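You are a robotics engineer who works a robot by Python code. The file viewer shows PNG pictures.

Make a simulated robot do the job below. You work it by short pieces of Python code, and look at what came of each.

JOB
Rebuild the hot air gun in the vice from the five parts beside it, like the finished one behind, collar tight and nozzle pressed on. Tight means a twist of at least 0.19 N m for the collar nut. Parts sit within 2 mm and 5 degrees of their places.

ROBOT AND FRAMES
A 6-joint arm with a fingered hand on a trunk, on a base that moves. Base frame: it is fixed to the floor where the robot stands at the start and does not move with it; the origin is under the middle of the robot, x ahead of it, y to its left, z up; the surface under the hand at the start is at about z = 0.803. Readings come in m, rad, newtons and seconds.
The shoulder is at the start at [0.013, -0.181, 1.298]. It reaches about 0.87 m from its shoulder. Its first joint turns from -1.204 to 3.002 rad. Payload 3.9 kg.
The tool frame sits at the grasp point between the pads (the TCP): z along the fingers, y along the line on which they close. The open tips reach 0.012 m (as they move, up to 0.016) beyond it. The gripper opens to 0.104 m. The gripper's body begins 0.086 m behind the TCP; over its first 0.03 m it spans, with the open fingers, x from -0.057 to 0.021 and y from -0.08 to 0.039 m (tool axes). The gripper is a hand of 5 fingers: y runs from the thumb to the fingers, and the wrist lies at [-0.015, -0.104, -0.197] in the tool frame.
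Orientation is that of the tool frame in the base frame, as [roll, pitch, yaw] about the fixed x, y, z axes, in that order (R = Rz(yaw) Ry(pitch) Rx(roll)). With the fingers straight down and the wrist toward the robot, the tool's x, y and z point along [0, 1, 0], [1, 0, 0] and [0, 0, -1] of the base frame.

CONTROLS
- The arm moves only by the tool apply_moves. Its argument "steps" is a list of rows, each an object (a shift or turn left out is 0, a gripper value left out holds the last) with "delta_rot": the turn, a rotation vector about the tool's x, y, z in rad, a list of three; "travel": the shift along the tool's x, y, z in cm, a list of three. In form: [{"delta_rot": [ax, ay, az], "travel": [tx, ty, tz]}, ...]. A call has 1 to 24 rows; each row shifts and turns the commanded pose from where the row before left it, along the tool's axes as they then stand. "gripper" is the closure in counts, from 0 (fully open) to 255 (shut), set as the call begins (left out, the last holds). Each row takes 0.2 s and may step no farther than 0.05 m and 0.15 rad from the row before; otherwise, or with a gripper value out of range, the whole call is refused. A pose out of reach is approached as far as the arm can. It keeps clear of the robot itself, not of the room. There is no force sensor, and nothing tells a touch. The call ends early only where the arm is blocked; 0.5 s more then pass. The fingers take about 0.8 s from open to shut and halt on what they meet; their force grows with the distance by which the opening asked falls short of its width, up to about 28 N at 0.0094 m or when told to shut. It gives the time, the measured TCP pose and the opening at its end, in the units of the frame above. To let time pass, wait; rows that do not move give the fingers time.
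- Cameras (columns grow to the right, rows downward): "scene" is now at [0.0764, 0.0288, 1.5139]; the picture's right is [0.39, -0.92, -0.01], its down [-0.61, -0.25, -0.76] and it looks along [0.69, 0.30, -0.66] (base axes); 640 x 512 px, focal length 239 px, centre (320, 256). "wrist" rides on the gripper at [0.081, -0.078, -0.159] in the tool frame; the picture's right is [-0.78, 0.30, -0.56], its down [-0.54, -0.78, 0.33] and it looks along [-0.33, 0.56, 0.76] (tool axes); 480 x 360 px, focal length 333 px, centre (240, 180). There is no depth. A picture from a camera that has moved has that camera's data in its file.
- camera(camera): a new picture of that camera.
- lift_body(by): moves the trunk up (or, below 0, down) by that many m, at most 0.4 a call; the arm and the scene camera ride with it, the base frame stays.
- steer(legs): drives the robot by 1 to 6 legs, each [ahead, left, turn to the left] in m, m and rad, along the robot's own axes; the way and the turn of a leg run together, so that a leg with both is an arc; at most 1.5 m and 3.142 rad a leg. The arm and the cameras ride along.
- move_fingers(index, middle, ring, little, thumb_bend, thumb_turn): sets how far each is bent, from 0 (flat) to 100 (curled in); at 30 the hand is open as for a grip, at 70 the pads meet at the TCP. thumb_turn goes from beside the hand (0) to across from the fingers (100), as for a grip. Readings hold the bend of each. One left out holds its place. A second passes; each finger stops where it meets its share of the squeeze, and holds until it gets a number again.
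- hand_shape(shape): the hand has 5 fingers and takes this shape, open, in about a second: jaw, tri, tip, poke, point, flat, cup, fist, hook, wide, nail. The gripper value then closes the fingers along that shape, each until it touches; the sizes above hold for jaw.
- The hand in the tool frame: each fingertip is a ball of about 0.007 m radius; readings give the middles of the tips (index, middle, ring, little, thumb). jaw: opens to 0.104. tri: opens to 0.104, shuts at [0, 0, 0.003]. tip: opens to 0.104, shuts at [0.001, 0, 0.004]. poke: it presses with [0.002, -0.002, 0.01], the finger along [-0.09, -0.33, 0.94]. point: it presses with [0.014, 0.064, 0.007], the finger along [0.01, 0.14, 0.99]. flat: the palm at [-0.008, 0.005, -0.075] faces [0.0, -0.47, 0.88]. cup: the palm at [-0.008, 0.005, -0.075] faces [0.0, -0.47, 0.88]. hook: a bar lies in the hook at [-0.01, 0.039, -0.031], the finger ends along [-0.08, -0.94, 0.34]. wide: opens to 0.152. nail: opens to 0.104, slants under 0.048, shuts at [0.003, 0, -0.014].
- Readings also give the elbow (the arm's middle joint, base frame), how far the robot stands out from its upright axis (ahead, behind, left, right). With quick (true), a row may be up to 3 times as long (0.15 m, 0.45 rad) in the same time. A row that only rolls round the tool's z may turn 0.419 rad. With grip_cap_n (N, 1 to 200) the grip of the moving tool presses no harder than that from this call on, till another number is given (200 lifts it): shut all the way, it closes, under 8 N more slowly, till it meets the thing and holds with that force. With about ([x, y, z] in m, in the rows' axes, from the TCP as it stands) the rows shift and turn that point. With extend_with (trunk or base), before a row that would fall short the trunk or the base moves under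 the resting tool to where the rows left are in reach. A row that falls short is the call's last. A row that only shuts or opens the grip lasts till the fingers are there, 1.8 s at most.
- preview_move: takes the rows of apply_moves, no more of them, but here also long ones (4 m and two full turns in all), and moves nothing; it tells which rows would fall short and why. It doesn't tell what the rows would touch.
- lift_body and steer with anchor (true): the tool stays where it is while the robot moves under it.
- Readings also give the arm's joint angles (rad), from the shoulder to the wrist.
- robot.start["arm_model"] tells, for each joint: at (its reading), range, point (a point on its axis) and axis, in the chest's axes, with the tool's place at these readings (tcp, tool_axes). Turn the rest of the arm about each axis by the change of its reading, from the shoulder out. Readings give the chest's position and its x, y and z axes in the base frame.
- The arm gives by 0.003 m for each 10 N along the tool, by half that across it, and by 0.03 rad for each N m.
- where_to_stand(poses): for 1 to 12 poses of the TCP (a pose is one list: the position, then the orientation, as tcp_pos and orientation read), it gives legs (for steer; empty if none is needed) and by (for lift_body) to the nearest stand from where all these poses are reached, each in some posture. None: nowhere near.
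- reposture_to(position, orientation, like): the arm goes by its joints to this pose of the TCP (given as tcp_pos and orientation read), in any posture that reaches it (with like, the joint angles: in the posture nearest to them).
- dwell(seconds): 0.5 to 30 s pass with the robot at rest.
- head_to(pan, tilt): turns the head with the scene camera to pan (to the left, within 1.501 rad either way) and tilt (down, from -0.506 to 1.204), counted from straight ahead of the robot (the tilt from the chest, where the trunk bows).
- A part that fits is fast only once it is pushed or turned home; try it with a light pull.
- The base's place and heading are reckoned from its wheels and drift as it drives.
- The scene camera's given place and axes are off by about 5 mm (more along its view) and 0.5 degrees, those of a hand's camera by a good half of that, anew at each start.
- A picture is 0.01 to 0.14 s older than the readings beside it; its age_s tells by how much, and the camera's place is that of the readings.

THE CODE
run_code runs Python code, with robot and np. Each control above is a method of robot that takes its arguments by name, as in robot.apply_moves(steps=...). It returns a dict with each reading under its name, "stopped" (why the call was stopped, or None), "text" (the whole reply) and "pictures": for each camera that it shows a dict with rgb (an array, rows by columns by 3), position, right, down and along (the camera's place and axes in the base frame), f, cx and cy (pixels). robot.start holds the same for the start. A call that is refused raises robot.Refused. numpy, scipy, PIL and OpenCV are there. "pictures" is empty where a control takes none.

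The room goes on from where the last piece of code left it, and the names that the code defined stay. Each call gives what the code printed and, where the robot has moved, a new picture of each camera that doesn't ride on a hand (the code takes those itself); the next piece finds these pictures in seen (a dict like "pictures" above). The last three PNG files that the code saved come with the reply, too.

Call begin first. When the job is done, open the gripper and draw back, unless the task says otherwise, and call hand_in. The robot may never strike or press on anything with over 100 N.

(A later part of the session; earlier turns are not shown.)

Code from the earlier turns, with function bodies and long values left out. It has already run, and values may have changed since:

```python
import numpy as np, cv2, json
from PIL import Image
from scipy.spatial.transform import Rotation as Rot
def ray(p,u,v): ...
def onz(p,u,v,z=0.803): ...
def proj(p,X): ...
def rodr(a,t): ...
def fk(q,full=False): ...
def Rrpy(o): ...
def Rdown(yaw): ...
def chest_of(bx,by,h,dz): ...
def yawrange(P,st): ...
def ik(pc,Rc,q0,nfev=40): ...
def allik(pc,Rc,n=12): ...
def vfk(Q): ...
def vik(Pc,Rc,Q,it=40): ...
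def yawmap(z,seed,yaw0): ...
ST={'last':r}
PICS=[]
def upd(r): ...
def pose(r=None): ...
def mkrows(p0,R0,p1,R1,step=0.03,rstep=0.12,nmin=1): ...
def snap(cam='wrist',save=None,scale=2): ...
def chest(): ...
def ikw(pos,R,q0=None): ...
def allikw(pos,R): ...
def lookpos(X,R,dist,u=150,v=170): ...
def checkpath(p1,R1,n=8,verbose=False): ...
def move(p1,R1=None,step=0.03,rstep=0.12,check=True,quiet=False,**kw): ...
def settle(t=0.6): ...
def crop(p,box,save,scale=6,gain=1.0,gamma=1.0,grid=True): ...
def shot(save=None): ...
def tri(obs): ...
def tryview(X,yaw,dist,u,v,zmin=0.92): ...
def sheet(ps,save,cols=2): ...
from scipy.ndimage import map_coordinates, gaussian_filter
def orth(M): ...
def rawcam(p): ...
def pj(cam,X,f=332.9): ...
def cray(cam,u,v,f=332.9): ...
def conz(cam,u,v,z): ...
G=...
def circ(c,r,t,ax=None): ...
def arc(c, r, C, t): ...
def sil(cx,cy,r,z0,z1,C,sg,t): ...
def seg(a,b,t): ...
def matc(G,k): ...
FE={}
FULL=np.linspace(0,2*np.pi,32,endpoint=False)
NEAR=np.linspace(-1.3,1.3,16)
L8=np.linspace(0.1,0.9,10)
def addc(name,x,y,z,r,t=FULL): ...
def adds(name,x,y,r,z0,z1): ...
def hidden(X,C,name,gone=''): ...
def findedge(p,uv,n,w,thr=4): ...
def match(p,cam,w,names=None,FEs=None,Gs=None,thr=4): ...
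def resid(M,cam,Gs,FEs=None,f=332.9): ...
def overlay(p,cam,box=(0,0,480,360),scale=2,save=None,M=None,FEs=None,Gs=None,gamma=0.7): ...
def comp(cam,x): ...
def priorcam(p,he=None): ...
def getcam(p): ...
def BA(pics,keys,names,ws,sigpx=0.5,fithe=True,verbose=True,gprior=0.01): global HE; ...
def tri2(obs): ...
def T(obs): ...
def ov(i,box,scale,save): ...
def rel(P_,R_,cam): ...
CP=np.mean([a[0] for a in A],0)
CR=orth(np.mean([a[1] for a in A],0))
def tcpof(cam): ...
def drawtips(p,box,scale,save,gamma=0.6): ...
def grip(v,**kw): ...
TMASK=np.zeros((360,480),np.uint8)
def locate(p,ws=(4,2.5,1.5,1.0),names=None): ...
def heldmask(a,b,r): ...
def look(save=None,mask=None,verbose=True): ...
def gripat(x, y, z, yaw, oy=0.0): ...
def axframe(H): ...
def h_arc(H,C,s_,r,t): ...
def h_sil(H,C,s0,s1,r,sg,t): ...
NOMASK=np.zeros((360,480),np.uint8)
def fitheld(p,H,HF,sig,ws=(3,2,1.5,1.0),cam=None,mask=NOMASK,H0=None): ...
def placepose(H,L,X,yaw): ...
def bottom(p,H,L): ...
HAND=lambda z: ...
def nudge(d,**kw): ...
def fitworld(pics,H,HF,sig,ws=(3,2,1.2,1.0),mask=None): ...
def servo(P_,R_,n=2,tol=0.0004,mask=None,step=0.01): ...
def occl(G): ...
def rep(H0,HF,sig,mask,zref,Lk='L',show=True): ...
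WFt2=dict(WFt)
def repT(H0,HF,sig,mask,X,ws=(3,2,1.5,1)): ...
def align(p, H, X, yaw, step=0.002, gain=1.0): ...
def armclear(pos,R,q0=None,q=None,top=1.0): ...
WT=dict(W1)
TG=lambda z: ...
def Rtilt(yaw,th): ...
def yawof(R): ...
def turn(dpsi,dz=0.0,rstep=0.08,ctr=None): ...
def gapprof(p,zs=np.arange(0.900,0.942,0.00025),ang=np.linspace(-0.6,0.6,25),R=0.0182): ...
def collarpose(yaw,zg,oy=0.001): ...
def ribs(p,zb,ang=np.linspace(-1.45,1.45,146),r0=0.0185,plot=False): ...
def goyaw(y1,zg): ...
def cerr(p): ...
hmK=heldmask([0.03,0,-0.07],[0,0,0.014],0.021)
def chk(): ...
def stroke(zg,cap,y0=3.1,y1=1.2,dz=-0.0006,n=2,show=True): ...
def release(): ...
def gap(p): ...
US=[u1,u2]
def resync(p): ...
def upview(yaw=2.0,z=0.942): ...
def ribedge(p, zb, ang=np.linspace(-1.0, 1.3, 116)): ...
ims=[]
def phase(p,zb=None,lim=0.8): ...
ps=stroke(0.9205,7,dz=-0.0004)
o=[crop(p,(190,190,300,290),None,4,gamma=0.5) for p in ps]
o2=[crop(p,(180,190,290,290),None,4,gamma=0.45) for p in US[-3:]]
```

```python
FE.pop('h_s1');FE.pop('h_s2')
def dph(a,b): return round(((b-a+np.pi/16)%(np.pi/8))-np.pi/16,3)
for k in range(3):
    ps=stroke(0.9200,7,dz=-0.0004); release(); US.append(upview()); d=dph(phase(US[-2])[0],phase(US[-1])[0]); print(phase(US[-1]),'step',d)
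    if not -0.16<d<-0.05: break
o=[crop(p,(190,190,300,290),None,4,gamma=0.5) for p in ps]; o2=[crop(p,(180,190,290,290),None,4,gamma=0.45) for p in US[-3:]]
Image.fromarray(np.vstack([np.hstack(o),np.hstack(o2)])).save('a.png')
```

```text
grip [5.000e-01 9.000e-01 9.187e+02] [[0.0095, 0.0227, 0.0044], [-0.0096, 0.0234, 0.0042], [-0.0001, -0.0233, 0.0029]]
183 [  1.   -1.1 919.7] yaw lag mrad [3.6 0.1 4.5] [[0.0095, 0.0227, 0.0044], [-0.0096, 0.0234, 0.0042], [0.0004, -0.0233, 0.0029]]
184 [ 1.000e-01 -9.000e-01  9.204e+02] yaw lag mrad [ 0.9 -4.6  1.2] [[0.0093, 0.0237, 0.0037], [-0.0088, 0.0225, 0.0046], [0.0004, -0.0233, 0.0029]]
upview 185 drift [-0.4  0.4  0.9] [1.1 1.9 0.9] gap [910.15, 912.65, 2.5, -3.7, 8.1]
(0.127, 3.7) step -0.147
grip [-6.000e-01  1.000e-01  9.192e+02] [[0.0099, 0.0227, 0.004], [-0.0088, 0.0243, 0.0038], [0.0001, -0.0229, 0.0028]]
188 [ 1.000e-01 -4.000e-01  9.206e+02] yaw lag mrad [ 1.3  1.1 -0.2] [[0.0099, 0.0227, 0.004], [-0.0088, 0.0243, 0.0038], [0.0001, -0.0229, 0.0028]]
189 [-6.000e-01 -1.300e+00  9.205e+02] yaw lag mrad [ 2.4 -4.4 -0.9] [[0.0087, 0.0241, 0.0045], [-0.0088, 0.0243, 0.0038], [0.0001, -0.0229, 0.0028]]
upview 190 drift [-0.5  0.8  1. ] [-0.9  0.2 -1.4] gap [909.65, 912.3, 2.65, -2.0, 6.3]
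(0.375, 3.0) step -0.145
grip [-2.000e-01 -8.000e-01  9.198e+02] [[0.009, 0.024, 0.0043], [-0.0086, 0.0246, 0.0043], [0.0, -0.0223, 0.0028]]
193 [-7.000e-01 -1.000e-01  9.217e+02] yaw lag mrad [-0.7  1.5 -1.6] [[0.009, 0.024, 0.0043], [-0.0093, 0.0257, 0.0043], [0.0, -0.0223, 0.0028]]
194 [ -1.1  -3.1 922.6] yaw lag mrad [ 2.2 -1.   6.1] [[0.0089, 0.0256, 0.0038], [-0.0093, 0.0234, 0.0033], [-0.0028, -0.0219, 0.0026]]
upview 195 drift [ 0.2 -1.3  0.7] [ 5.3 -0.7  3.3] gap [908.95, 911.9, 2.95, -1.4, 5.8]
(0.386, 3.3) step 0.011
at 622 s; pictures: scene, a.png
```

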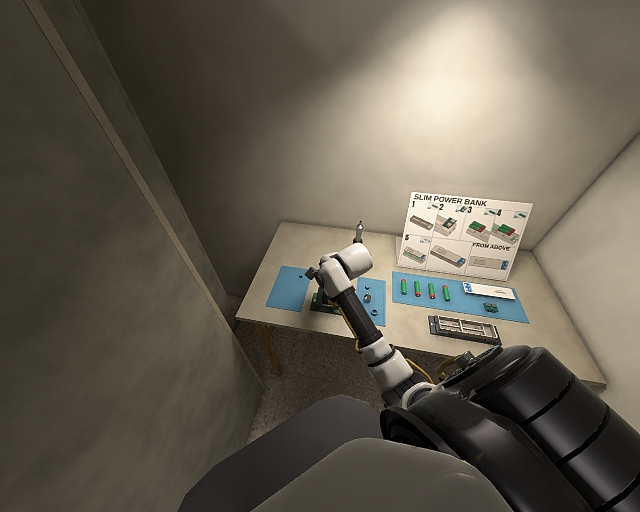

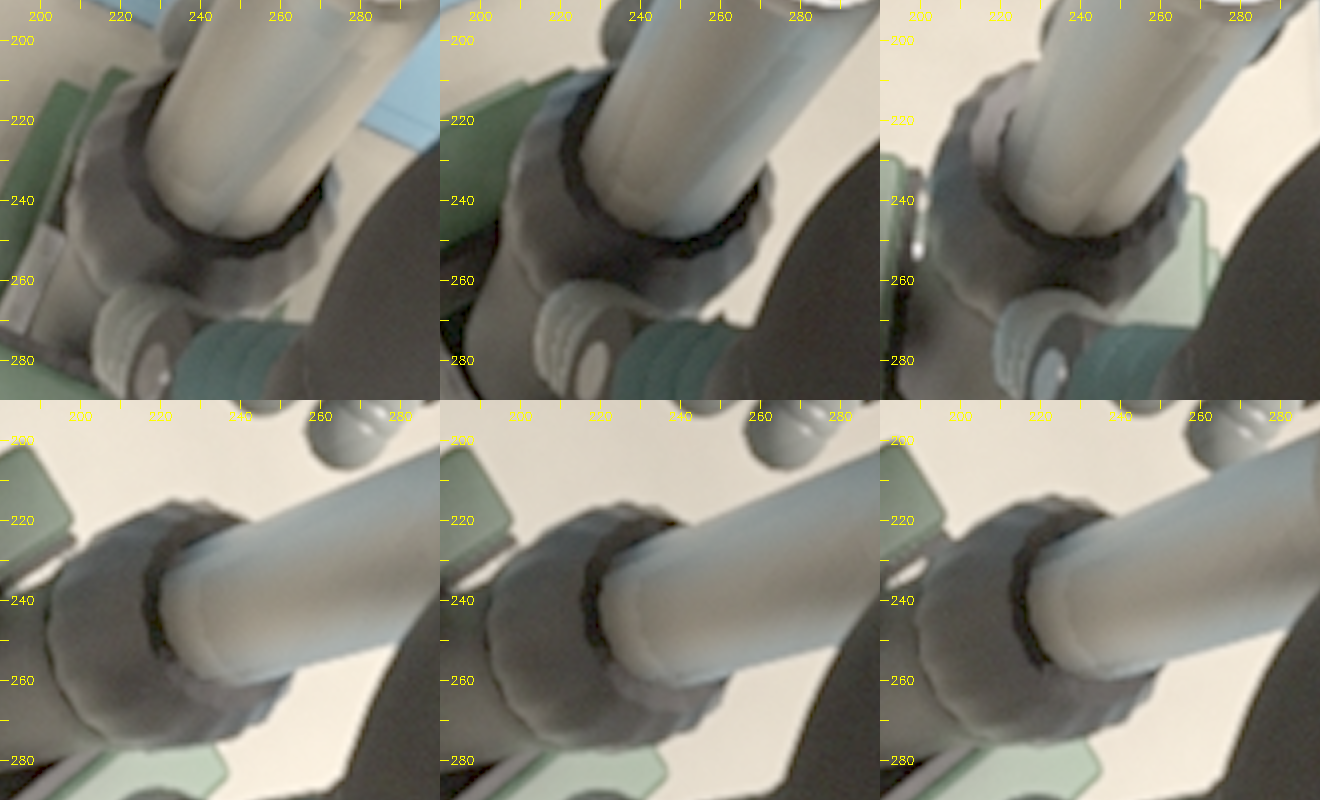

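```python
def lag(p): return (Rot.from_matrix(p['RT']@ST['cmd'][1].T).as_rotvec()*1000).round(1)
def tighten(cap,zg=0.9200,steps=6,dy=0.08,y0=2.35,ref=True):
    goyaw(y0+0.12,zg); p=look(mask=hmK,verbose=False); e=cerr(p)/1000; e[2]-=zg; nudge(-e); ST['ctr']=ST['ctr']-e
    if ref:
        turn(-0.12); out=[]
        for k in range(steps+1):
            p=look(mask=hmK,verbose=False); out.append(lag(p)[2])
            if k<steps: turn(-dy)
        print('free lag',out); turn(dy*steps+0.12)
    turn(-0.12); grip(140); grip(255,grip_cap_n=cap); settle(0.5); ps=[]
    for k in range(steps+1):
        p=look(mask=hmK,verbose=False); ps.append(p); print(p['id'],cerr(p),'lag',lag(p),[ST['last']['fingertips'][i] for i in(0,1,4)])
        if k<steps: turn(-dy); chk()
    release(); p=look(mask=hmK,verbose=False); print('released',cerr(p),lag(p))
    return ps
ps=tighten(14)
US.append(upview()); print(phase(US[-1]),'step',dph(phase(US[-2])[0],phase(US[-1])[0]))
o=[crop(p,(190,190,300,290),None,3,gamma=0.5) for p in ps]+[crop(US[-1],(180,190,290,290),None,3,gamma=0.45)]
Image.fromarray(np.vstack([np.hstack(o[:4]),np.hstack(o[4:8])])).save('a.png')
```

```text
free lag [np.float64(-2.8), np.float64(0.2), np.float64(2.7), np.float64(-0.4), np.float64(3.6), np.float64(-1.8), np.float64(1.4)]
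204 [4.000e-01 1.300e+00 9.189e+02] lag [-0.5 -4.9  2.4] [[0.009, 0.0217, 0.0049], [-0.0093, 0.0238, 0.0039], [-0.0001, -0.0229, 0.0034]]
205 [-4.000e-01  1.300e+00  9.194e+02] lag [ 1.  -5.8  6.9] [[0.009, 0.0217, 0.0049], [-0.0093, 0.0238, 0.0039], [-0.0005, -0.023, 0.0034]]
206 [-8.000e-01  1.400e+00  9.189e+02] lag [-2.3 -2.4  5. ] [[0.009, 0.0217, 0.0049], [-0.0084, 0.0242, 0.0048], [-0.0023, -0.0219, 0.0037]]
207 [-7.000e-01  2.300e+00  9.186e+02] lag [ 0.4 -3.5  5.9] [[0.009, 0.0217, 0.0049], [-0.0089, 0.0238, 0.0041], [-0.001, -0.0233, 0.0033]]
208 [-4.000e-01  2.000e+00  9.189e+02] lag [-2.9 -1.8 12.4] [[0.009, 0.0217, 0.0049], [-0.0099, 0.0244, 0.0043], [0.0, -0.0219, 0.0026]]
209 [-2.000e-01  2.100e+00  9.193e+02] lag [-0.1  0.6 15.1] [[0.009, 0.0217, 0.0049], [-0.0099, 0.0244, 0.0043], [0.0, -0.0219, 0.0026]]
210 [-4.000e-01  2.300e+00  9.185e+02] lag [ 2.4 -1.5  9.5] [[0.0094, 0.0208, 0.0039], [-0.0098, 0.0228, 0.0036], [0.0, -0.0222, 0.0023]]
released [-2.000e-01  1.000e-01  9.192e+02] [ 1.2  1.3 -1. ]
upview 212 drift [0.1 0.6 0.1] [-4.1 -0.9 -4.5] gap [908.8, 912.05, 3.25, -1.4, 5.3]
(0.17, 2.4) step 0.177
at 653 s; pictures: scene, a.png
```

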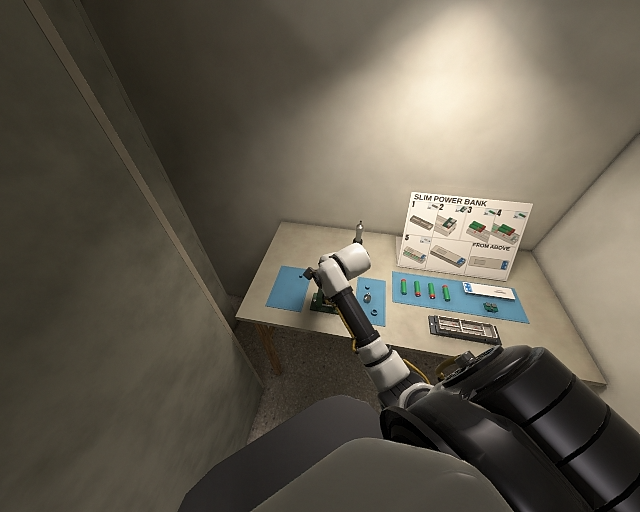

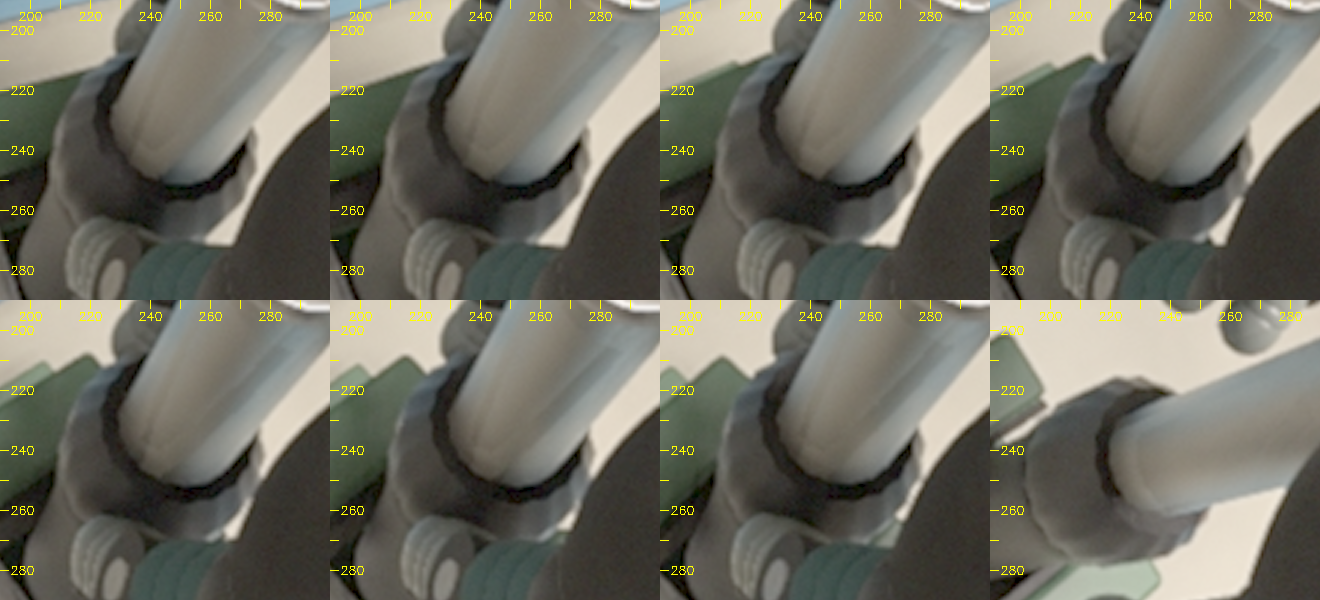

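```python
ps=tighten(16,steps=5,ref=False)
US.append(upview()); print(phase(US[-1]),'step',dph(phase(US[-2])[0],phase(US[-1])[0]))
o=[crop(p,(190,190,300,290),None,3,gamma=0.5) for p in ps]+[crop(p,(180,190,290,290),None,3,gamma=0.45) for p in US[-2:]]
Image.fromarray(np.vstack([np.hstack(o[:4]),np.hstack(o[4:8])])).save('a.png')
```

```text
214 [3.000e-01 1.000e+00 9.214e+02] lag [ 5.4 -0.8  3.9] [[0.0086, 0.0205, 0.0039], [-0.0087, 0.0226, 0.0038], [0.0001, -0.0233, 0.0027]]
215 [-1.00e-01  1.70e+00  9.21e+02] lag [ 5.7 -0.9 10.3] [[0.0081, 0.022, 0.0032], [-0.0087, 0.0226, 0.0038], [-0.0018, -0.0234, 0.0025]]
216 [1.000e-01 1.200e+00 9.205e+02] lag [ 2.  -2.5  9.6] [[0.0083, 0.0217, 0.0043], [-0.0079, 0.0229, 0.0035], [-0.001, -0.0235, 0.0017]]
217 [-2.000e-01  1.300e+00  9.212e+02] lag [ 6.2 -0.5 15. ] [[0.0083, 0.0217, 0.0043], [-0.0079, 0.0229, 0.0035], [0.0007, -0.0223, 0.0028]]
218 [-5.000e-01  2.600e+00  9.205e+02] lag [ 7.8 -2.9 12.6] [[0.0093, 0.0203, 0.004], [-0.0079, 0.0229, 0.0035], [0.0007, -0.0223, 0.0028]]
219 [-6.000e-01  3.100e+00  9.212e+02] lag [ 9.4 -2.3 13.5] [[0.0093, 0.0203, 0.004], [-0.0101, 0.0242, 0.0042], [0.0002, -0.0217, 0.0029]]
released [5.000e-01 1.000e+00 9.207e+02] [ 0.6 -2.3  4.4]
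upview 221 drift [-0.1  0.5 -0.3] [ 2.7 -0.7  0.6] gap [908.4, 911.55, 3.15, -1.3, 5.6]
(0.137, 2.9) step -0.033
at 673 s; pictures: scene, a.png
```

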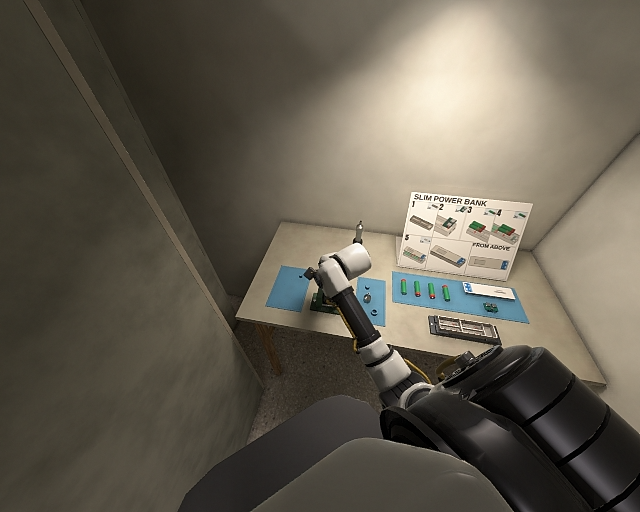

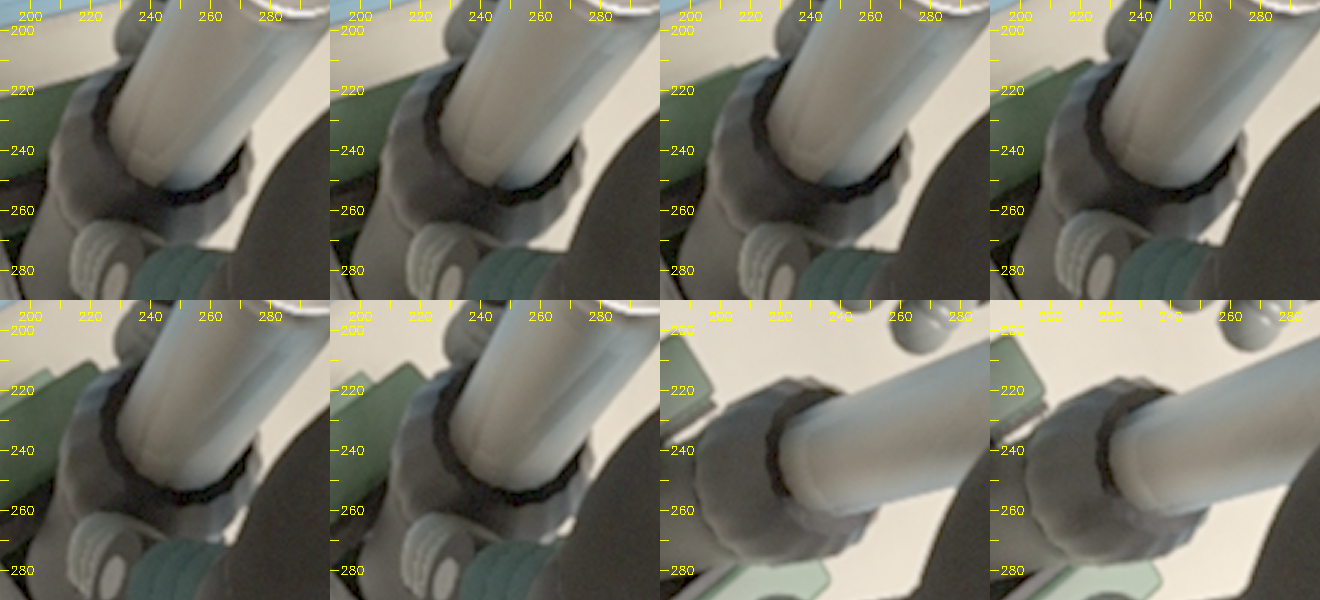

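```python
def unwrap(p,prof,ang):
    cam=getcam(p); a0=np.arctan2(cam[0][1]-G['hy'],cam[0][0]-G['hx']); g=gaussian_filter(p['rgb'].astype(np.float32).mean(2),0.4); A=a0+ang
    return A,np.array([map_coordinates(g,(pj(cam,circ(HAND(z),r,A))[0][:,::-1]-0.5).T,order=1) for r,z in prof])
def ph2(p,zt=0.9335):
    A,im=unwrap(p,[(r,zt) for r in np.linspace(0.0143,0.0160,8)],np.linspace(-0.9,1.3,111)); v=im.mean(0); t=A-A.mean()
    B=np.c_[np.cos(16*A),np.sin(16*A),np.vander(t,7)]; c=np.linalg.lstsq(B,v,rcond=None)[0]
    return round(float((np.arctan2(c[1],c[0])/16)%(np.pi/8)),3),round(float(np.hypot(c[0],c[1])),1)
ims=[]
for i in list(range(197,204,3))+list(range(204,212))+list(range(213,221)):
    p=PICS[i]; print(i,round(yawof(p['RT']),3),ph2(p))
    cam=getcam(p); a0=np.arctan2(cam[0][1]-G['hy'],cam[0][0]-G['hx'])%(2*np.pi)
    A,im=unwrap(p,[(r,0.9335) for r in np.linspace(0.012,0.020,30)],np.linspace(1.9,5.2,330)-a0)
    b=cv2.resize(np.clip(im*3,0,255).astype(np.uint8),(990,50)); cv2.putText(b,str(i),(3,15),0,0.5,255,1); ims.append(b)
Image.fromarray(np.vstack(ims)).save('a.png')
```

```text
197 2.346 (0.349, 0.8)
200 2.109 (0.026, 0.6)
203 1.871 (0.027, 0.7)
204 2.354 (0.376, 0.3)
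205 2.279 (0.002, 0.6)
206 2.195 (0.332, 0.8)
207 2.117 (0.23, 0.4)
208 2.043 (0.249, 0.5)
209 1.965 (0.216, 0.7)
210 1.88 (0.172, 0.2)
211 1.869 (0.213, 0.4)
213 2.474 (0.162, 1.1)
214 2.356 (0.169, 0.8)
215 2.282 (0.121, 0.6)
216 2.201 (0.087, 0.4)
217 2.126 (0.154, 0.5)
218 2.045 (0.17, 0.4)
219 1.966 (0.159, 0.5)
220 1.955 (0.133, 0.7)
at 673 s; pictures: a.png
```

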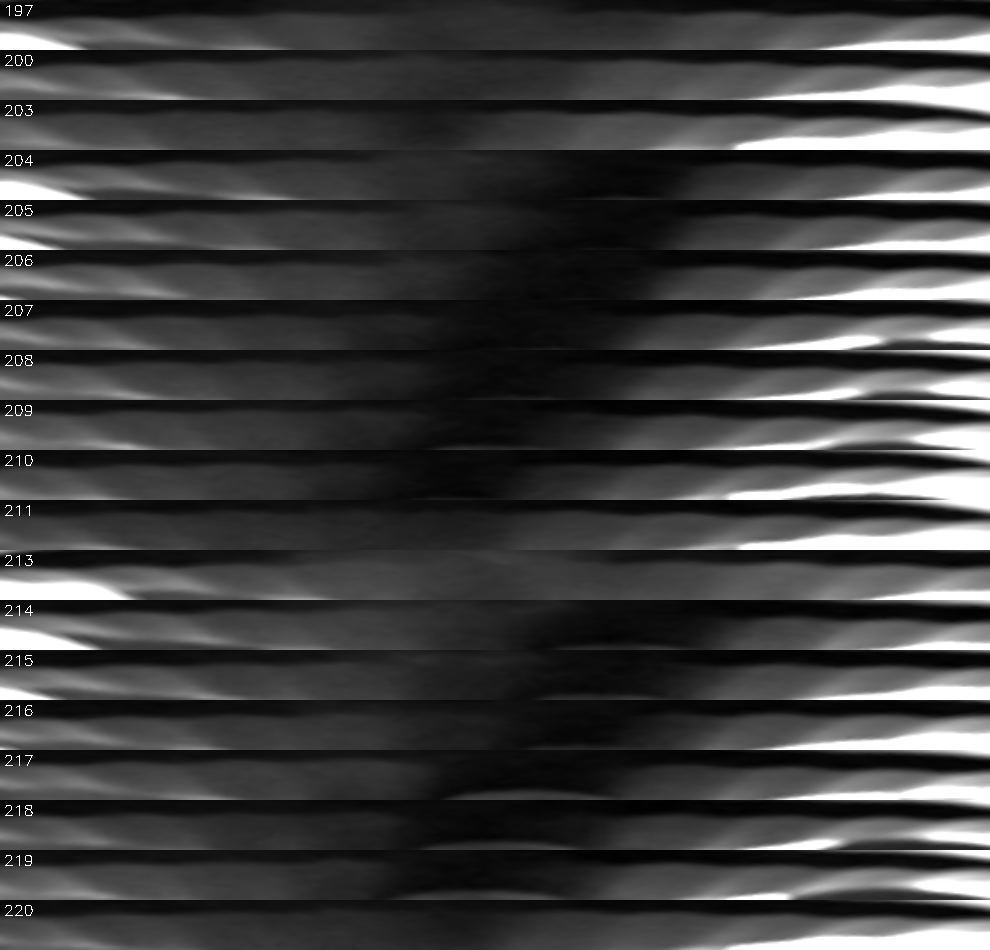

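```python
move(HAND(1.03),Rdown(2.0),step=0.015,quiet=True); chk()
FE['k_out']=(lambda G,C,t:WFt2['out'][0](WT,C,t),FULL[::2]); FE['k_in']=(lambda G,C,t:WFt2['in'][0](WT,C,t),FULL[::2])
kf={k:FE.pop(k) for k in list(FE) if k.startswith('k_')}
EP=[look()]; resync(EP[0])
for yaw,dx in((2.8,(0.03,-0.02)),(1.4,(-0.015,-0.02))):
    move([0.5183+dx[0],0.15+dx[1],1.03],Rdown(yaw),quiet=True); EP.append(look())
WFk={k:v for k,v in WFt2.items() if k in('in','out','sa','sb')}
W1,Ms=fitworld(EP,WT,WFk,dict(gx=.002,gy=.002,gz=.003,ax=.01,ay=.01),mask=NOMASK,ws=(2,1.5,1,1))
WT.update(W1); FE.update(kf); TUBE=np.array([W1['gx'],W1['gy']])
GP=[]
for P_,yaw in (([0.60,0.03,1.06],1.2),([0.615,-0.02,1.05],1.45)):
    move(P_,Rdown(yaw),quiet=True); GP.append(look())
sheet(GP,'a.png')
```

```text
pic 222 true [0.5188 0.1485 1.0295] -cmd mm [ 0.5 -2.1 -0.5] rot mrad [ 3.  -0.9  1.4] fit (112, 0.04) dx [ 0.3 -0.1  0.2  1.3  0.8  0. ]
pic 223 true [0.5481 0.1331 1.0311] -cmd mm [-0.2  3.1  1.1] rot mrad [-5.2  1.9 -1.5] fit (83, 0.04) dx [ 0.1  0.  -0.8  0.2 -0.7 -1. ]
pic 224 true [0.5025 0.1317 1.0316] -cmd mm [-0.8  1.7  1.6] rot mrad [-8.8  4.5  3.1] fit (107, 0.04) dx [ 0.2 -0.1 -0.1  0.8  0.3  0. ]
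{'gx': (517.95, 0.07), 'gy': (150.1, 0.05), 'gz': (1000.35, 0.13), 'ax': (8.06, 3.13), 'ay': (-6.82, 2.4)} n 178 med 0.24
pic 225 true [0.5995 0.031  1.0607] -cmd mm [-0.5  1.   0.7] rot mrad [-3.7  1.8  5.4] fit (163, 0.11) dx [ 0.3  0.   0.2  0.7  1.2 -0.9]
pic 226 true [ 0.6153 -0.0199  1.0529] -cmd mm [0.3 0.1 2.9] rot mrad [-6.5  2.4 -2.5] fit (187, 0.15) dx [ 0.2  0.1 -0.   1.3 -0.9 -2.1]
at 684 s; pictures: scene, a.png
```

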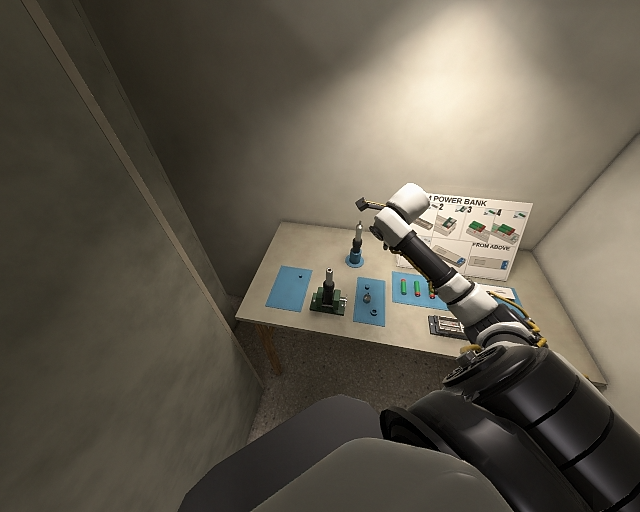

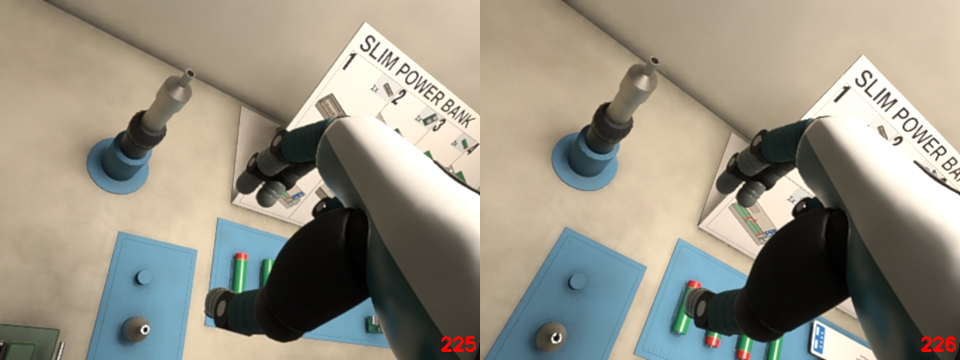

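```python
GP2=[PICS[i] for i in (2,15)]+GP
X=T([(PICS[2],265.5,9.5),(PICS[15],403,36),(PICS[10],471,53),(GP[0],190,73),(GP[1],175,60)])
Mg=dict(x=X[0],y=X[1],zt=X[2],zb=X[2]-0.045,zc=0.889,zct=0.911,R=0.013,rt=0.0036,Rc=0.0184,r=0.0108,zs=X[2]-0.023)
MF={'top':(lambda H,C,t:arc([H['x'],H['y'],H['zt']],H['rt'],C,t),np.linspace(2,4.3,8)),
'nb':(lambda H,C,t:arc([H['x'],H['y'],H['zb']],H['R'],C,t),np.r_[np.linspace(-1.5,-0.0,10),np.linspace(0.1,1.5,10)]),
'cb':(lambda H,C,t:arc([H['x'],H['y'],H['zc']],H['Rc'],C,t),np.linspace(-1.3,1.3,14)),
'ct':(lambda H,C,t:arc([H['x'],H['y'],H['zct']],H['r'],C,t),np.linspace(-1.3,1.3,14))}
for sg in(1,-1):
    MF['s%d'%sg]=(lambda H,C,t,sg=sg:sil(H['x'],H['y'],H['r'],0.925,0.96,C,sg,t),L8)
    MF['n%d'%sg]=(lambda H,C,t,sg=sg:sil(H['x'],H['y'],H['R'],H['zb']+0.002,H['zb']+0.02,C,sg,t),L8)
Mg1,Ms=fitworld(GP2,Mg,MF,dict(x=.003,y=.003,zt=.003,zb=.004,zc=.005,zct=.005,R=.0005,r=.0003),mask=NOMASK,ws=(3,2,1.5,1))
o=[]
for p,M in zip(GP2,Ms):
    u=pj(getcam(p),[X[0],X[1],0.955])[0][0].astype(int); o.append(overlay(p,getcam(p),(u[0]-60,u[1]-55,u[0]+60,u[1]+55),5,None,M,MF,Mg1,gamma=0.6))
Image.fromarray(np.vstack([np.hstack(o[:2]),np.hstack(o[2:])])).save('a.png')
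```

```text
[0.7451 0.0527 1.0165] [[-0.2, -0.2], [0.3, -0.2], [-0.4, 0.6], [0.5, -0.3], [-0.6, 0.1]]
{'x': (744.73, 0.16), 'y': (52.31, 0.06), 'zt': (1015.88, 0.14), 'zb': (971.34, 0.18), 'zc': (892.52, 0.48), 'zct': (919.6, 0.34), 'R': (12.9, 0.04), 'r': (10.8, 0.06)} n 264 med 0.16
at 684 s; pictures: a.png
```

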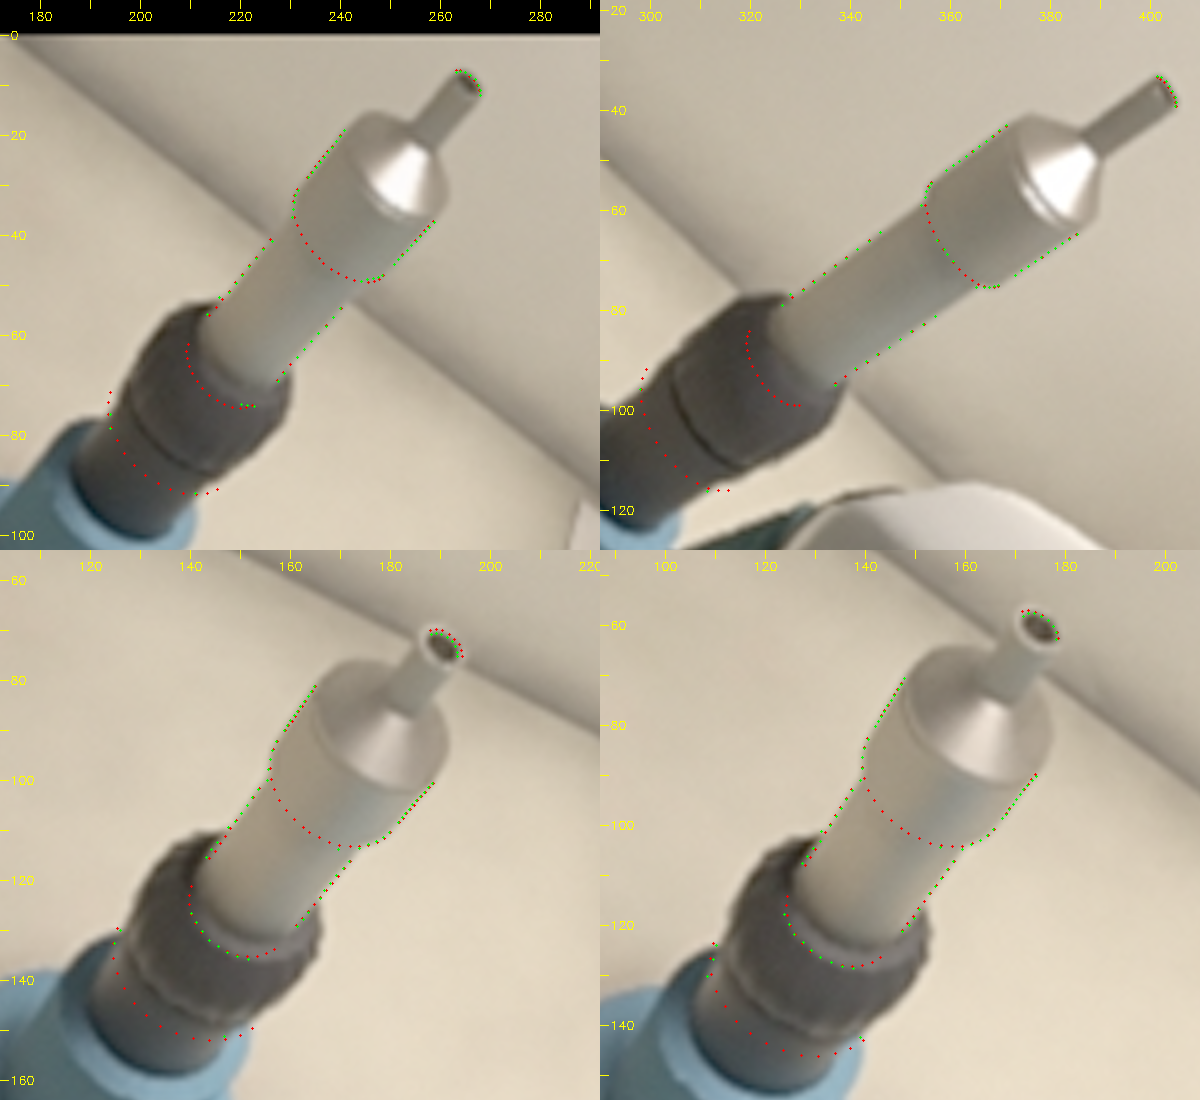

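```python
Mg2=dict(Mg1); Mg2.update(zc=0.9025,zct=0.925)
Mg2,Ms=fitworld(GP2,Mg2,MF,dict(x=.003,y=.003,zt=.003,zb=.004,zc=.005,zct=.005),mask=NOMASK,ws=(1.5,1.2,1,1))
o=[]
for p,M in zip(GP2,Ms):
    u=pj(getcam(p),[X[0],X[1],0.915])[0][0].astype(int); o.append(overlay(p,getcam(p),(u[0]-30,u[1]-30,u[0]+30,u[1]+30),6,None,M,MF,Mg2,gamma=0.6))
Mo=dict(Mg2); Mo.update(x=G['hx'],y=G['hy'],zc=0.9113,zct=0.9335); MFo={k:MF[k] for k in('cb','ct')}
Mo,Ms=fitworld(EP,Mo,MFo,dict(zc=.003,zct=.003),mask=NOMASK,ws=(1.5,1.2,1,1)); o2=[]
for p,M in zip(EP,Ms):
    u=pj(getcam(p),HAND(0.923))[0][0].astype(int); o2.append(overlay(p,getcam(p),(u[0]-30,u[1]-30,u[0]+30,u[1]+30),6,None,M,MFo,Mo,gamma=0.6))
Image.fromarray(np.vstack([np.hstack(o),np.hstack(o2+[o2[0]*0])])).save('a.png')
```

```text
{'x': (744.56, 0.13), 'y': (52.36, 0.05), 'zt': (1015.99, 0.13), 'zb': (971.47, 0.17), 'zc': (904.02, 0.2), 'zct': (925.9, 0.25)} n 304 med 0.17
{'zc': (911.24, 0.31), 'zct': (933.48, 0.25)} n 62 med 0.26
at 684 s; pictures: a.png
```

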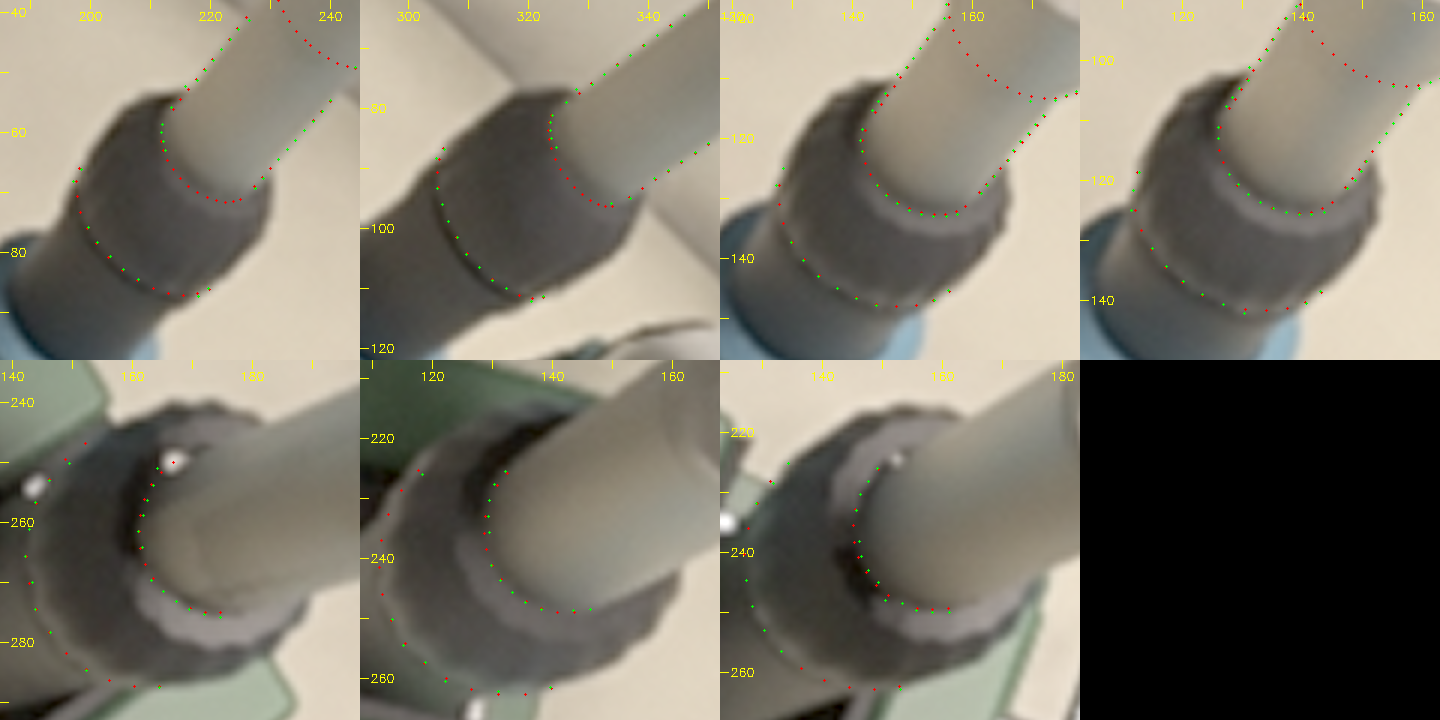

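```python
grip(140); ST['mask']=TMASK
move([0.56,0.01,0.96],Rdown(1.3),quiet=True); p=look(); resync(p)
NP_=[p]
for yaw in (0.9,2.0,1.25):
    Pg,Rg=gripat(G['nx'],G['ny'],0.85+0.022,yaw,0.001)
    try: move(Pg+[0,0,0.01],Rg,quiet=True); chk(); move(Pg,Rg,quiet=True); NP_.append(look())
    except Exception as e: print(e)
W=dict(gx=G['nx'],gy=G['ny'],gz=0.8495,ax=0.,ay=0.,R=0.0129,ri=0.0024,rt=0.004,L=-0.0445,Ls=-0.022)
WFn={'in':(lambda H,C,t:h_arc(H,C,0,H['ri'],t),FULL[::2]),'out':(lambda H,C,t:h_arc(H,C,0,H['rt'],t),FULL[::2]),'sa':(lambda H,C,t:h_sil(H,C,-0.024,-0.043,H['R'],1,t),L8),'sb':(lambda H,C,t:h_sil(H,C,-0.024,-0.043,H['R'],-1,t),L8),'bot':(lambda H,C,t:h_arc(H,C,H['L'],H['R'],t),np.linspace(-1.4,1.4,20)),'sh':(lambda H,C,t:h_arc(H,C,H['Ls'],H['R'],t),np.r_[np.linspace(1.7,2.5,8),np.linspace(3.8,4.6,8)])}
Wn,Ms=fitworld(NP_[1:],W,WFn,dict(gx=.002,gy=.002,gz=.003,R=.001,rt=.001,ri=.001,L=.002,Ls=.002),mask=NOMASK,ws=(1.5,1.2,1,1))
o=[overlay(p,getcam(p),(160,215,240,290),6,None,M,WFn,Wn) for p,M in zip(NP_[1:],Ms)]
Image.fromarray(np.hstack(o)).save('a.png')
```

```text
pic 227 true [0.561  0.0126 0.9618] -cmd mm [1.  2.6 1.8] rot mrad [-2.4  3.2  6.5] fit (130, 0.08) dx [ 0.4  0.5  0.2 -1.   0.8 -0.4]
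pic 228 true [0.5449 0.0097 0.8752] -cmd mm [-1.9 -0.7 -0.3] rot mrad [ 0.6  1.2 -0.2] fit (133, 0.12) dx [-0.1 -0.3  0.4 -0.6  0.5  0.4]
pic 229 true [0.546  0.0091 0.8755] -cmd mm [-0.7 -0.3 -0. ] rot mrad [ 0.4  0.8 -4.7] fit (86, 0.1) dx [ 0.1 -0.  -1.  -0.4 -0.6  0.4]
pic 230 true [0.5445 0.0092 0.876 ] -cmd mm [-2.1 -0.9  0.5] rot mrad [ 2.3 -2.4 -6.7] fit (96, 0.09) dx [ 0.3  0.5  0.2 -1.5  0.  -0.9]
{'gx': (547.35, 0.05), 'gy': (10.05, 0.06), 'gz': (850.65, 0.12), 'R': (13.14, 0.05), 'rt': (2.96, 0.05), 'ri': (2.95, 0.05), 'L': (-45.21, 0.24), 'Ls': (-24.51, 0.21)} n 236 med 0.19
at 696 s; pictures: scene, a.png
```

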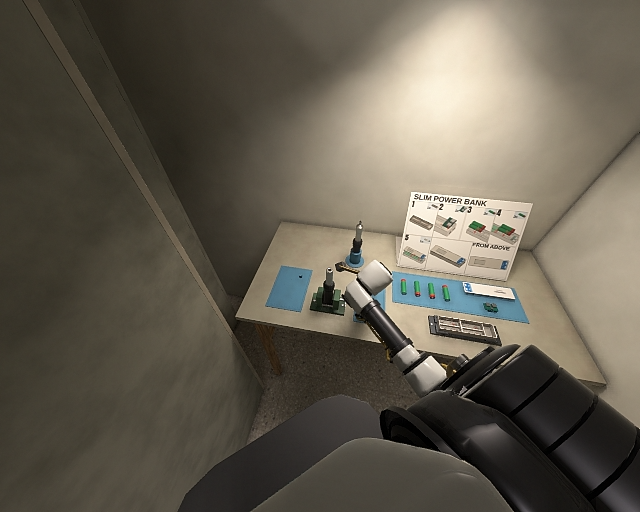

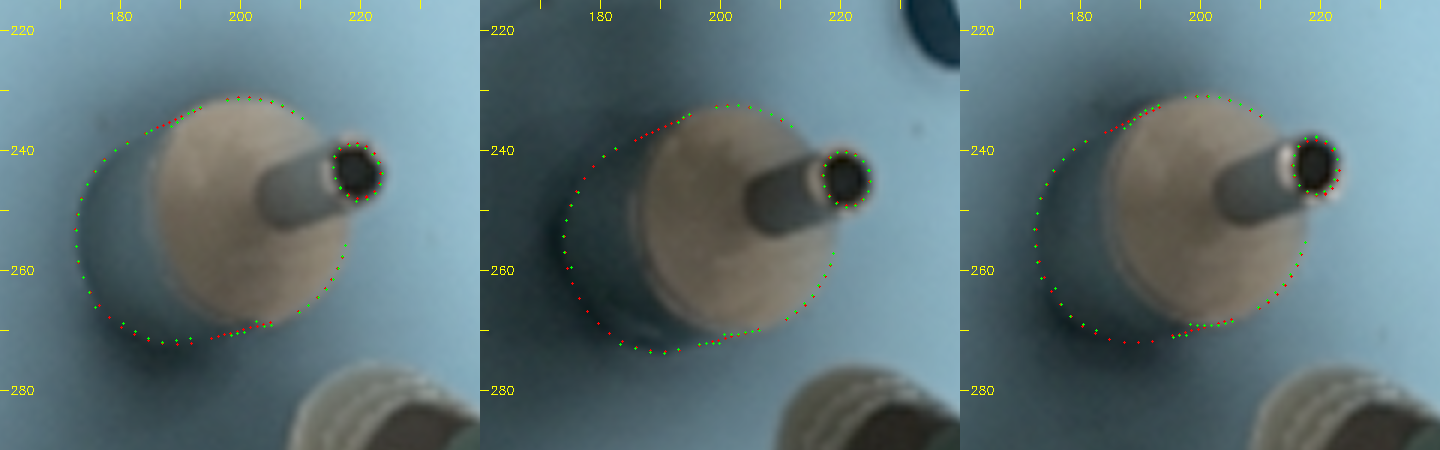

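```python
G.update(nx=Wn['gx'],ny=Wn['gy'],nz=Wn['gz'],nr=0.00295,nR=0.0131); FE.pop('n_sh'); FE.pop('n_bot'); FE['n_bot']=(lambda G,C,t:arc([G['nx'],G['ny'],0.8054],G['nR'],C,t),NEAR)
resync(NP_[-1])
Pg,Rg=gripat(Wn['gx'],Wn['gy'],0.8185,1.25,0.001)
p=servo(Pg+[0,0,0.015],Rg,n=1)
nudge([0,0,-0.015],step=0.005); p=look(); e=Pg-p['P']; print(e*1000); nudge(e)
grip(175)
r=grip(255,grip_cap_n=7); r=settle(1.0); print(r['opening'],r['fingertips'])
ST['gone']='emtcn'
hmN=heldmask([0,0,-0.03],[0,0,0.018],0.015)
pn=look(mask=hmN)
g0=pn['RT'].T@(np.array([Wn['gx'],Wn['gy'],Wn['gz']])-pn['P']); a0=pn['RT'].T@np.array([0,0,-1.]); print(g0,a0)
Hn=dict(gx=g0[0],gy=g0[1],gz=g0[2],ax=a0[0],ay=a0[1],L=0.0452,R=0.0131,ri=0.00295,rs=0.004)
HFn={'in':(lambda H,C,t:h_arc(H,C,0,H['ri'],t),FULL[::2]),'sa':(lambda H,C,t:h_sil(H,C,0.032,0.044,H['R'],1,t),L8),'sb':(lambda H,C,t:h_sil(H,C,0.032,0.044,H['R'],-1,t),L8),'bot':(lambda H,C,t:h_arc(H,C,H['L'],H['R'],t),np.linspace(-1.4,1.2,20))}
sigN=dict(gx=0.001,gy=0.001,gz=0.0003,ax=0.03,ay=0.03)
Hn1,M=fitheld(pn,Hn,HFn,sigN,ws=(3,2,1.5,1)); o1=overlay(pn,(CP,CR),(190,185,300,285),6,None,M,HFn,Hn1,gamma=0.6)
nudge([0,0,0.03],step=0.008); move([0.56,0.03,0.98],Rdown(1.5),quiet=True)
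pn1=look(mask=hmN); Hn2,M=fitheld(pn1,Hn1,HFn,sigN,ws=(3,2,1.5,1)); o2=overlay(pn1,(CP,CR),(190,185,300,285),6,None,M,HFn,Hn2,gamma=0.6)
print(ST['last']['fingertips']); resync(pn1)
Image.fromarray(np.hstack([o1,o2])).save('a.png')
```

```text
pic 231 true [0.5461 0.0087 0.8357] -cmd mm [-0.3 -1.7 -1.3] rot mrad [-8.6 -3.9  2.3] fit (64, 0.07) dx [ 1.5 -0.  -0.8  1.5  2.2  0.2]
pic 232 true [0.546  0.0111 0.8379] -cmd mm [-0.7 -0.9 -0.4] rot mrad [-5.2 -2.8  2.9] fit (57, 0.05) dx [-0.3  0.6 -0.3 -1.1 -1.2 -0.6]
servo err mm [ 0.45 -0.72 -0.91]
pic 233 true [0.5464 0.0117 0.8235] -cmd mm [-0.3 -0.4  0.2] rot mrad [-6.  -1.9  1.7] fit (51, 0.04) dx [ 0.1  0.3  0.3 -0.7 -0.1 -0.2]
[ 0.03546808 -1.30228787 -1.49473715]
0.0197 [[0.0088, 0.0158, 0.0044], [-0.0093, 0.0164, 0.0042], [-0.0252, -0.0062, -0.0639], [-0.0367, -0.0056, -0.0695], [0.0003, -0.0197, 0.0028]]
pic 234 true [0.5459 0.0099 0.8214] -cmd mm [-0.8 -0.8 -0.4] rot mrad [-6.8 -2.   2.4] fit (48, 0.07) dx [-0.2  1.1  0.2 -2.3 -1.   0.1]
[ 0.00043915  0.00140679 -0.0291998 ] [ 0.00581422 -0.00404005  0.99997494]
{'gx': (-0.44, 0.21), 'gy': (-0.46, 0.22), 'gz': (-29.16, 0.28), 'ax': (58.99, 5.18), 'ay': (30.73, 4.85)} n 36 med 0.37
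pic 235 true [0.5595 0.0286 0.9789] -cmd mm [-0.5 -1.4 -1.1] rot mrad [-4.4 -1.5 -0.2] fit (65, 0.04) dx [ 0.1  0.2 -0.1 -1.  -0.1 -0.8]
{'gx': (-0.64, 0.22), 'gy': (-0.36, 0.22), 'gz': (-29.17, 0.28), 'ax': (43.74, 5.87), 'ay': (45.08, 5.13)} n 31 med 0.39
[[0.0088, 0.0158, 0.0044], [-0.0093, 0.0164, 0.0042], [-0.0253, -0.0053, -0.0657], [-0.0369, -0.0057, -0.0702], [0.0003, -0.0197, 0.0028]]
at 708 s; pictures: scene, a.png
```

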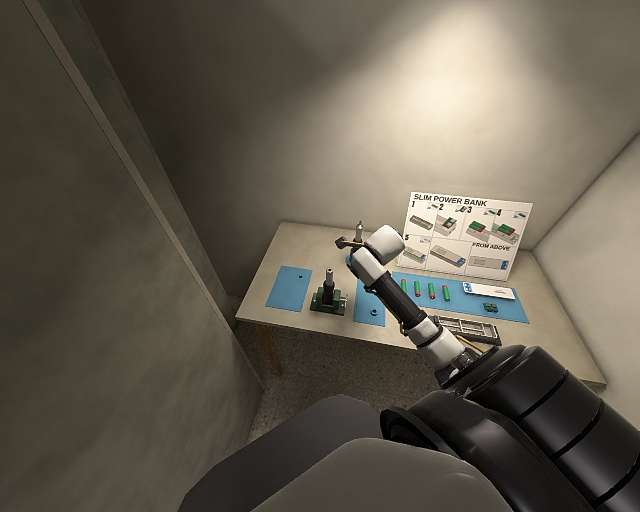

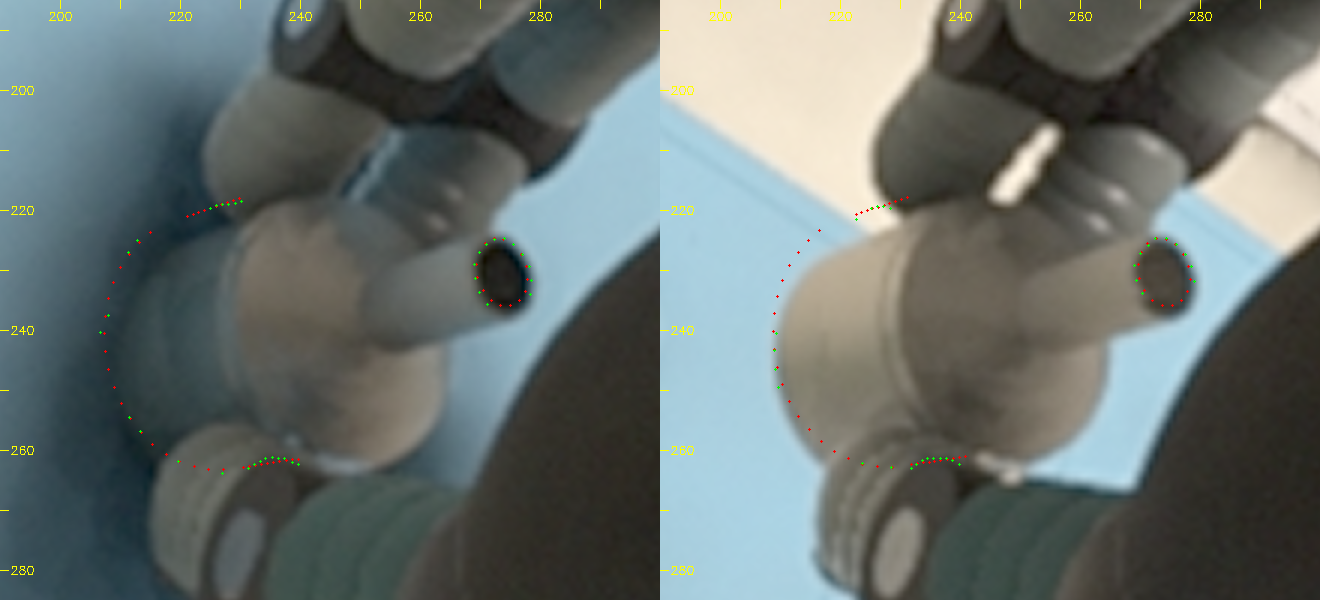

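```python
Hn=dict(Hn); Hn.update(gx=-0.0005,gy=-0.0006,ax=0.006,ay=0.0,Ls=0.0245,Lc=0.0225,Rc=0.0125)
HFn={'in':(lambda H,C,t:h_arc(H,C,0,H['ri'],t),FULL[::2]),'sa':(lambda H,C,t:h_sil(H,C,0.035,0.044,H['R'],-1,t),L8),'bot':(lambda H,C,t:h_arc(H,C,H['L'],H['R'],t),np.linspace(-1.5,0.6,20)),'sh':(lambda H,C,t:h_arc(H,C,H['Ls'],H['R'],t),np.linspace(1.9,2.8,10))}
o=[overlay(pn1,(CP,CR),(190,195,300,285),6,None,None,HFn,Hn,gamma=0.6)]
Hn2,M=fitheld(pn1,Hn,HFn,sigN,ws=(2,1.5,1,1)); o.append(overlay(pn1,(CP,CR),(190,195,300,285),6,None,M,HFn,Hn2,gamma=0.6))
Image.fromarray(np.hstack(o)).save('a.png')
```

```text
{'gx': (-0.72, 0.22), 'gy': (-0.34, 0.23), 'gz': (-29.35, 0.28), 'ax': (13.9, 5.27), 'ay': (-17.53, 4.82)} n 34 med 0.15
at 708 s; pictures: a.png
```

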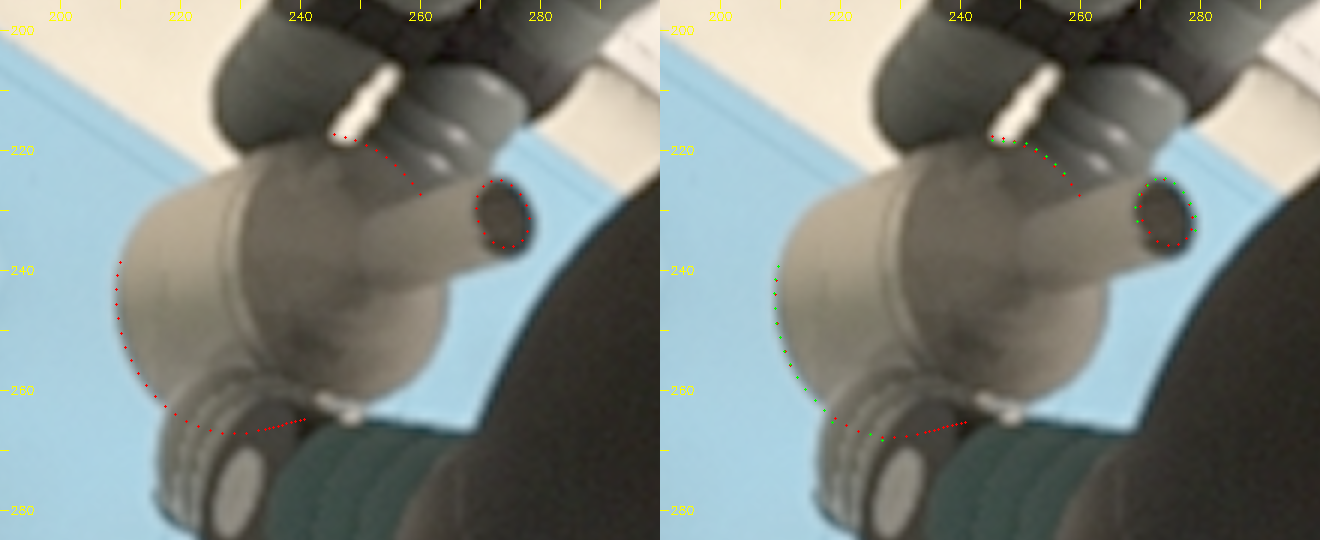

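```python
HFn={'in':(lambda H,C,t:h_arc(H,C,0,H['ri'],t),FULL[::2]),'sa':(lambda H,C,t:h_sil(H,C,0.030,0.044,H['R'],1,t),L8),'bot':(lambda H,C,t:h_arc(H,C,H['L'],H['R'],t),np.linspace(-0.6,1.5,20)),'sh':(lambda H,C,t:h_arc(H,C,H['Ls'],H['R'],t),np.linspace(3.5,4.4,10))}
Hn['gy']=-0.0008; Hn['ri']=0.0032
Hn2,M=fitheld(pn1,Hn,HFn,dict(sigN,ri=0.0004,R=0.0003),ws=(2,1.5,1,1)); overlay(pn1,(CP,CR),(190,195,300,285),9,'a.png',M,HFn,Hn2,gamma=0.6);
```

```text
{'gx': (-0.86, 0.21), 'gy': (-0.95, 0.2), 'gz': (-29.25, 0.29), 'ax': (15.67, 3.49), 'ay': (1.2, 3.74), 'ri': (3.47, 0.07), 'R': (13.15, 0.06)} n 55 med 0.09
at 708 s; pictures: a.png
```

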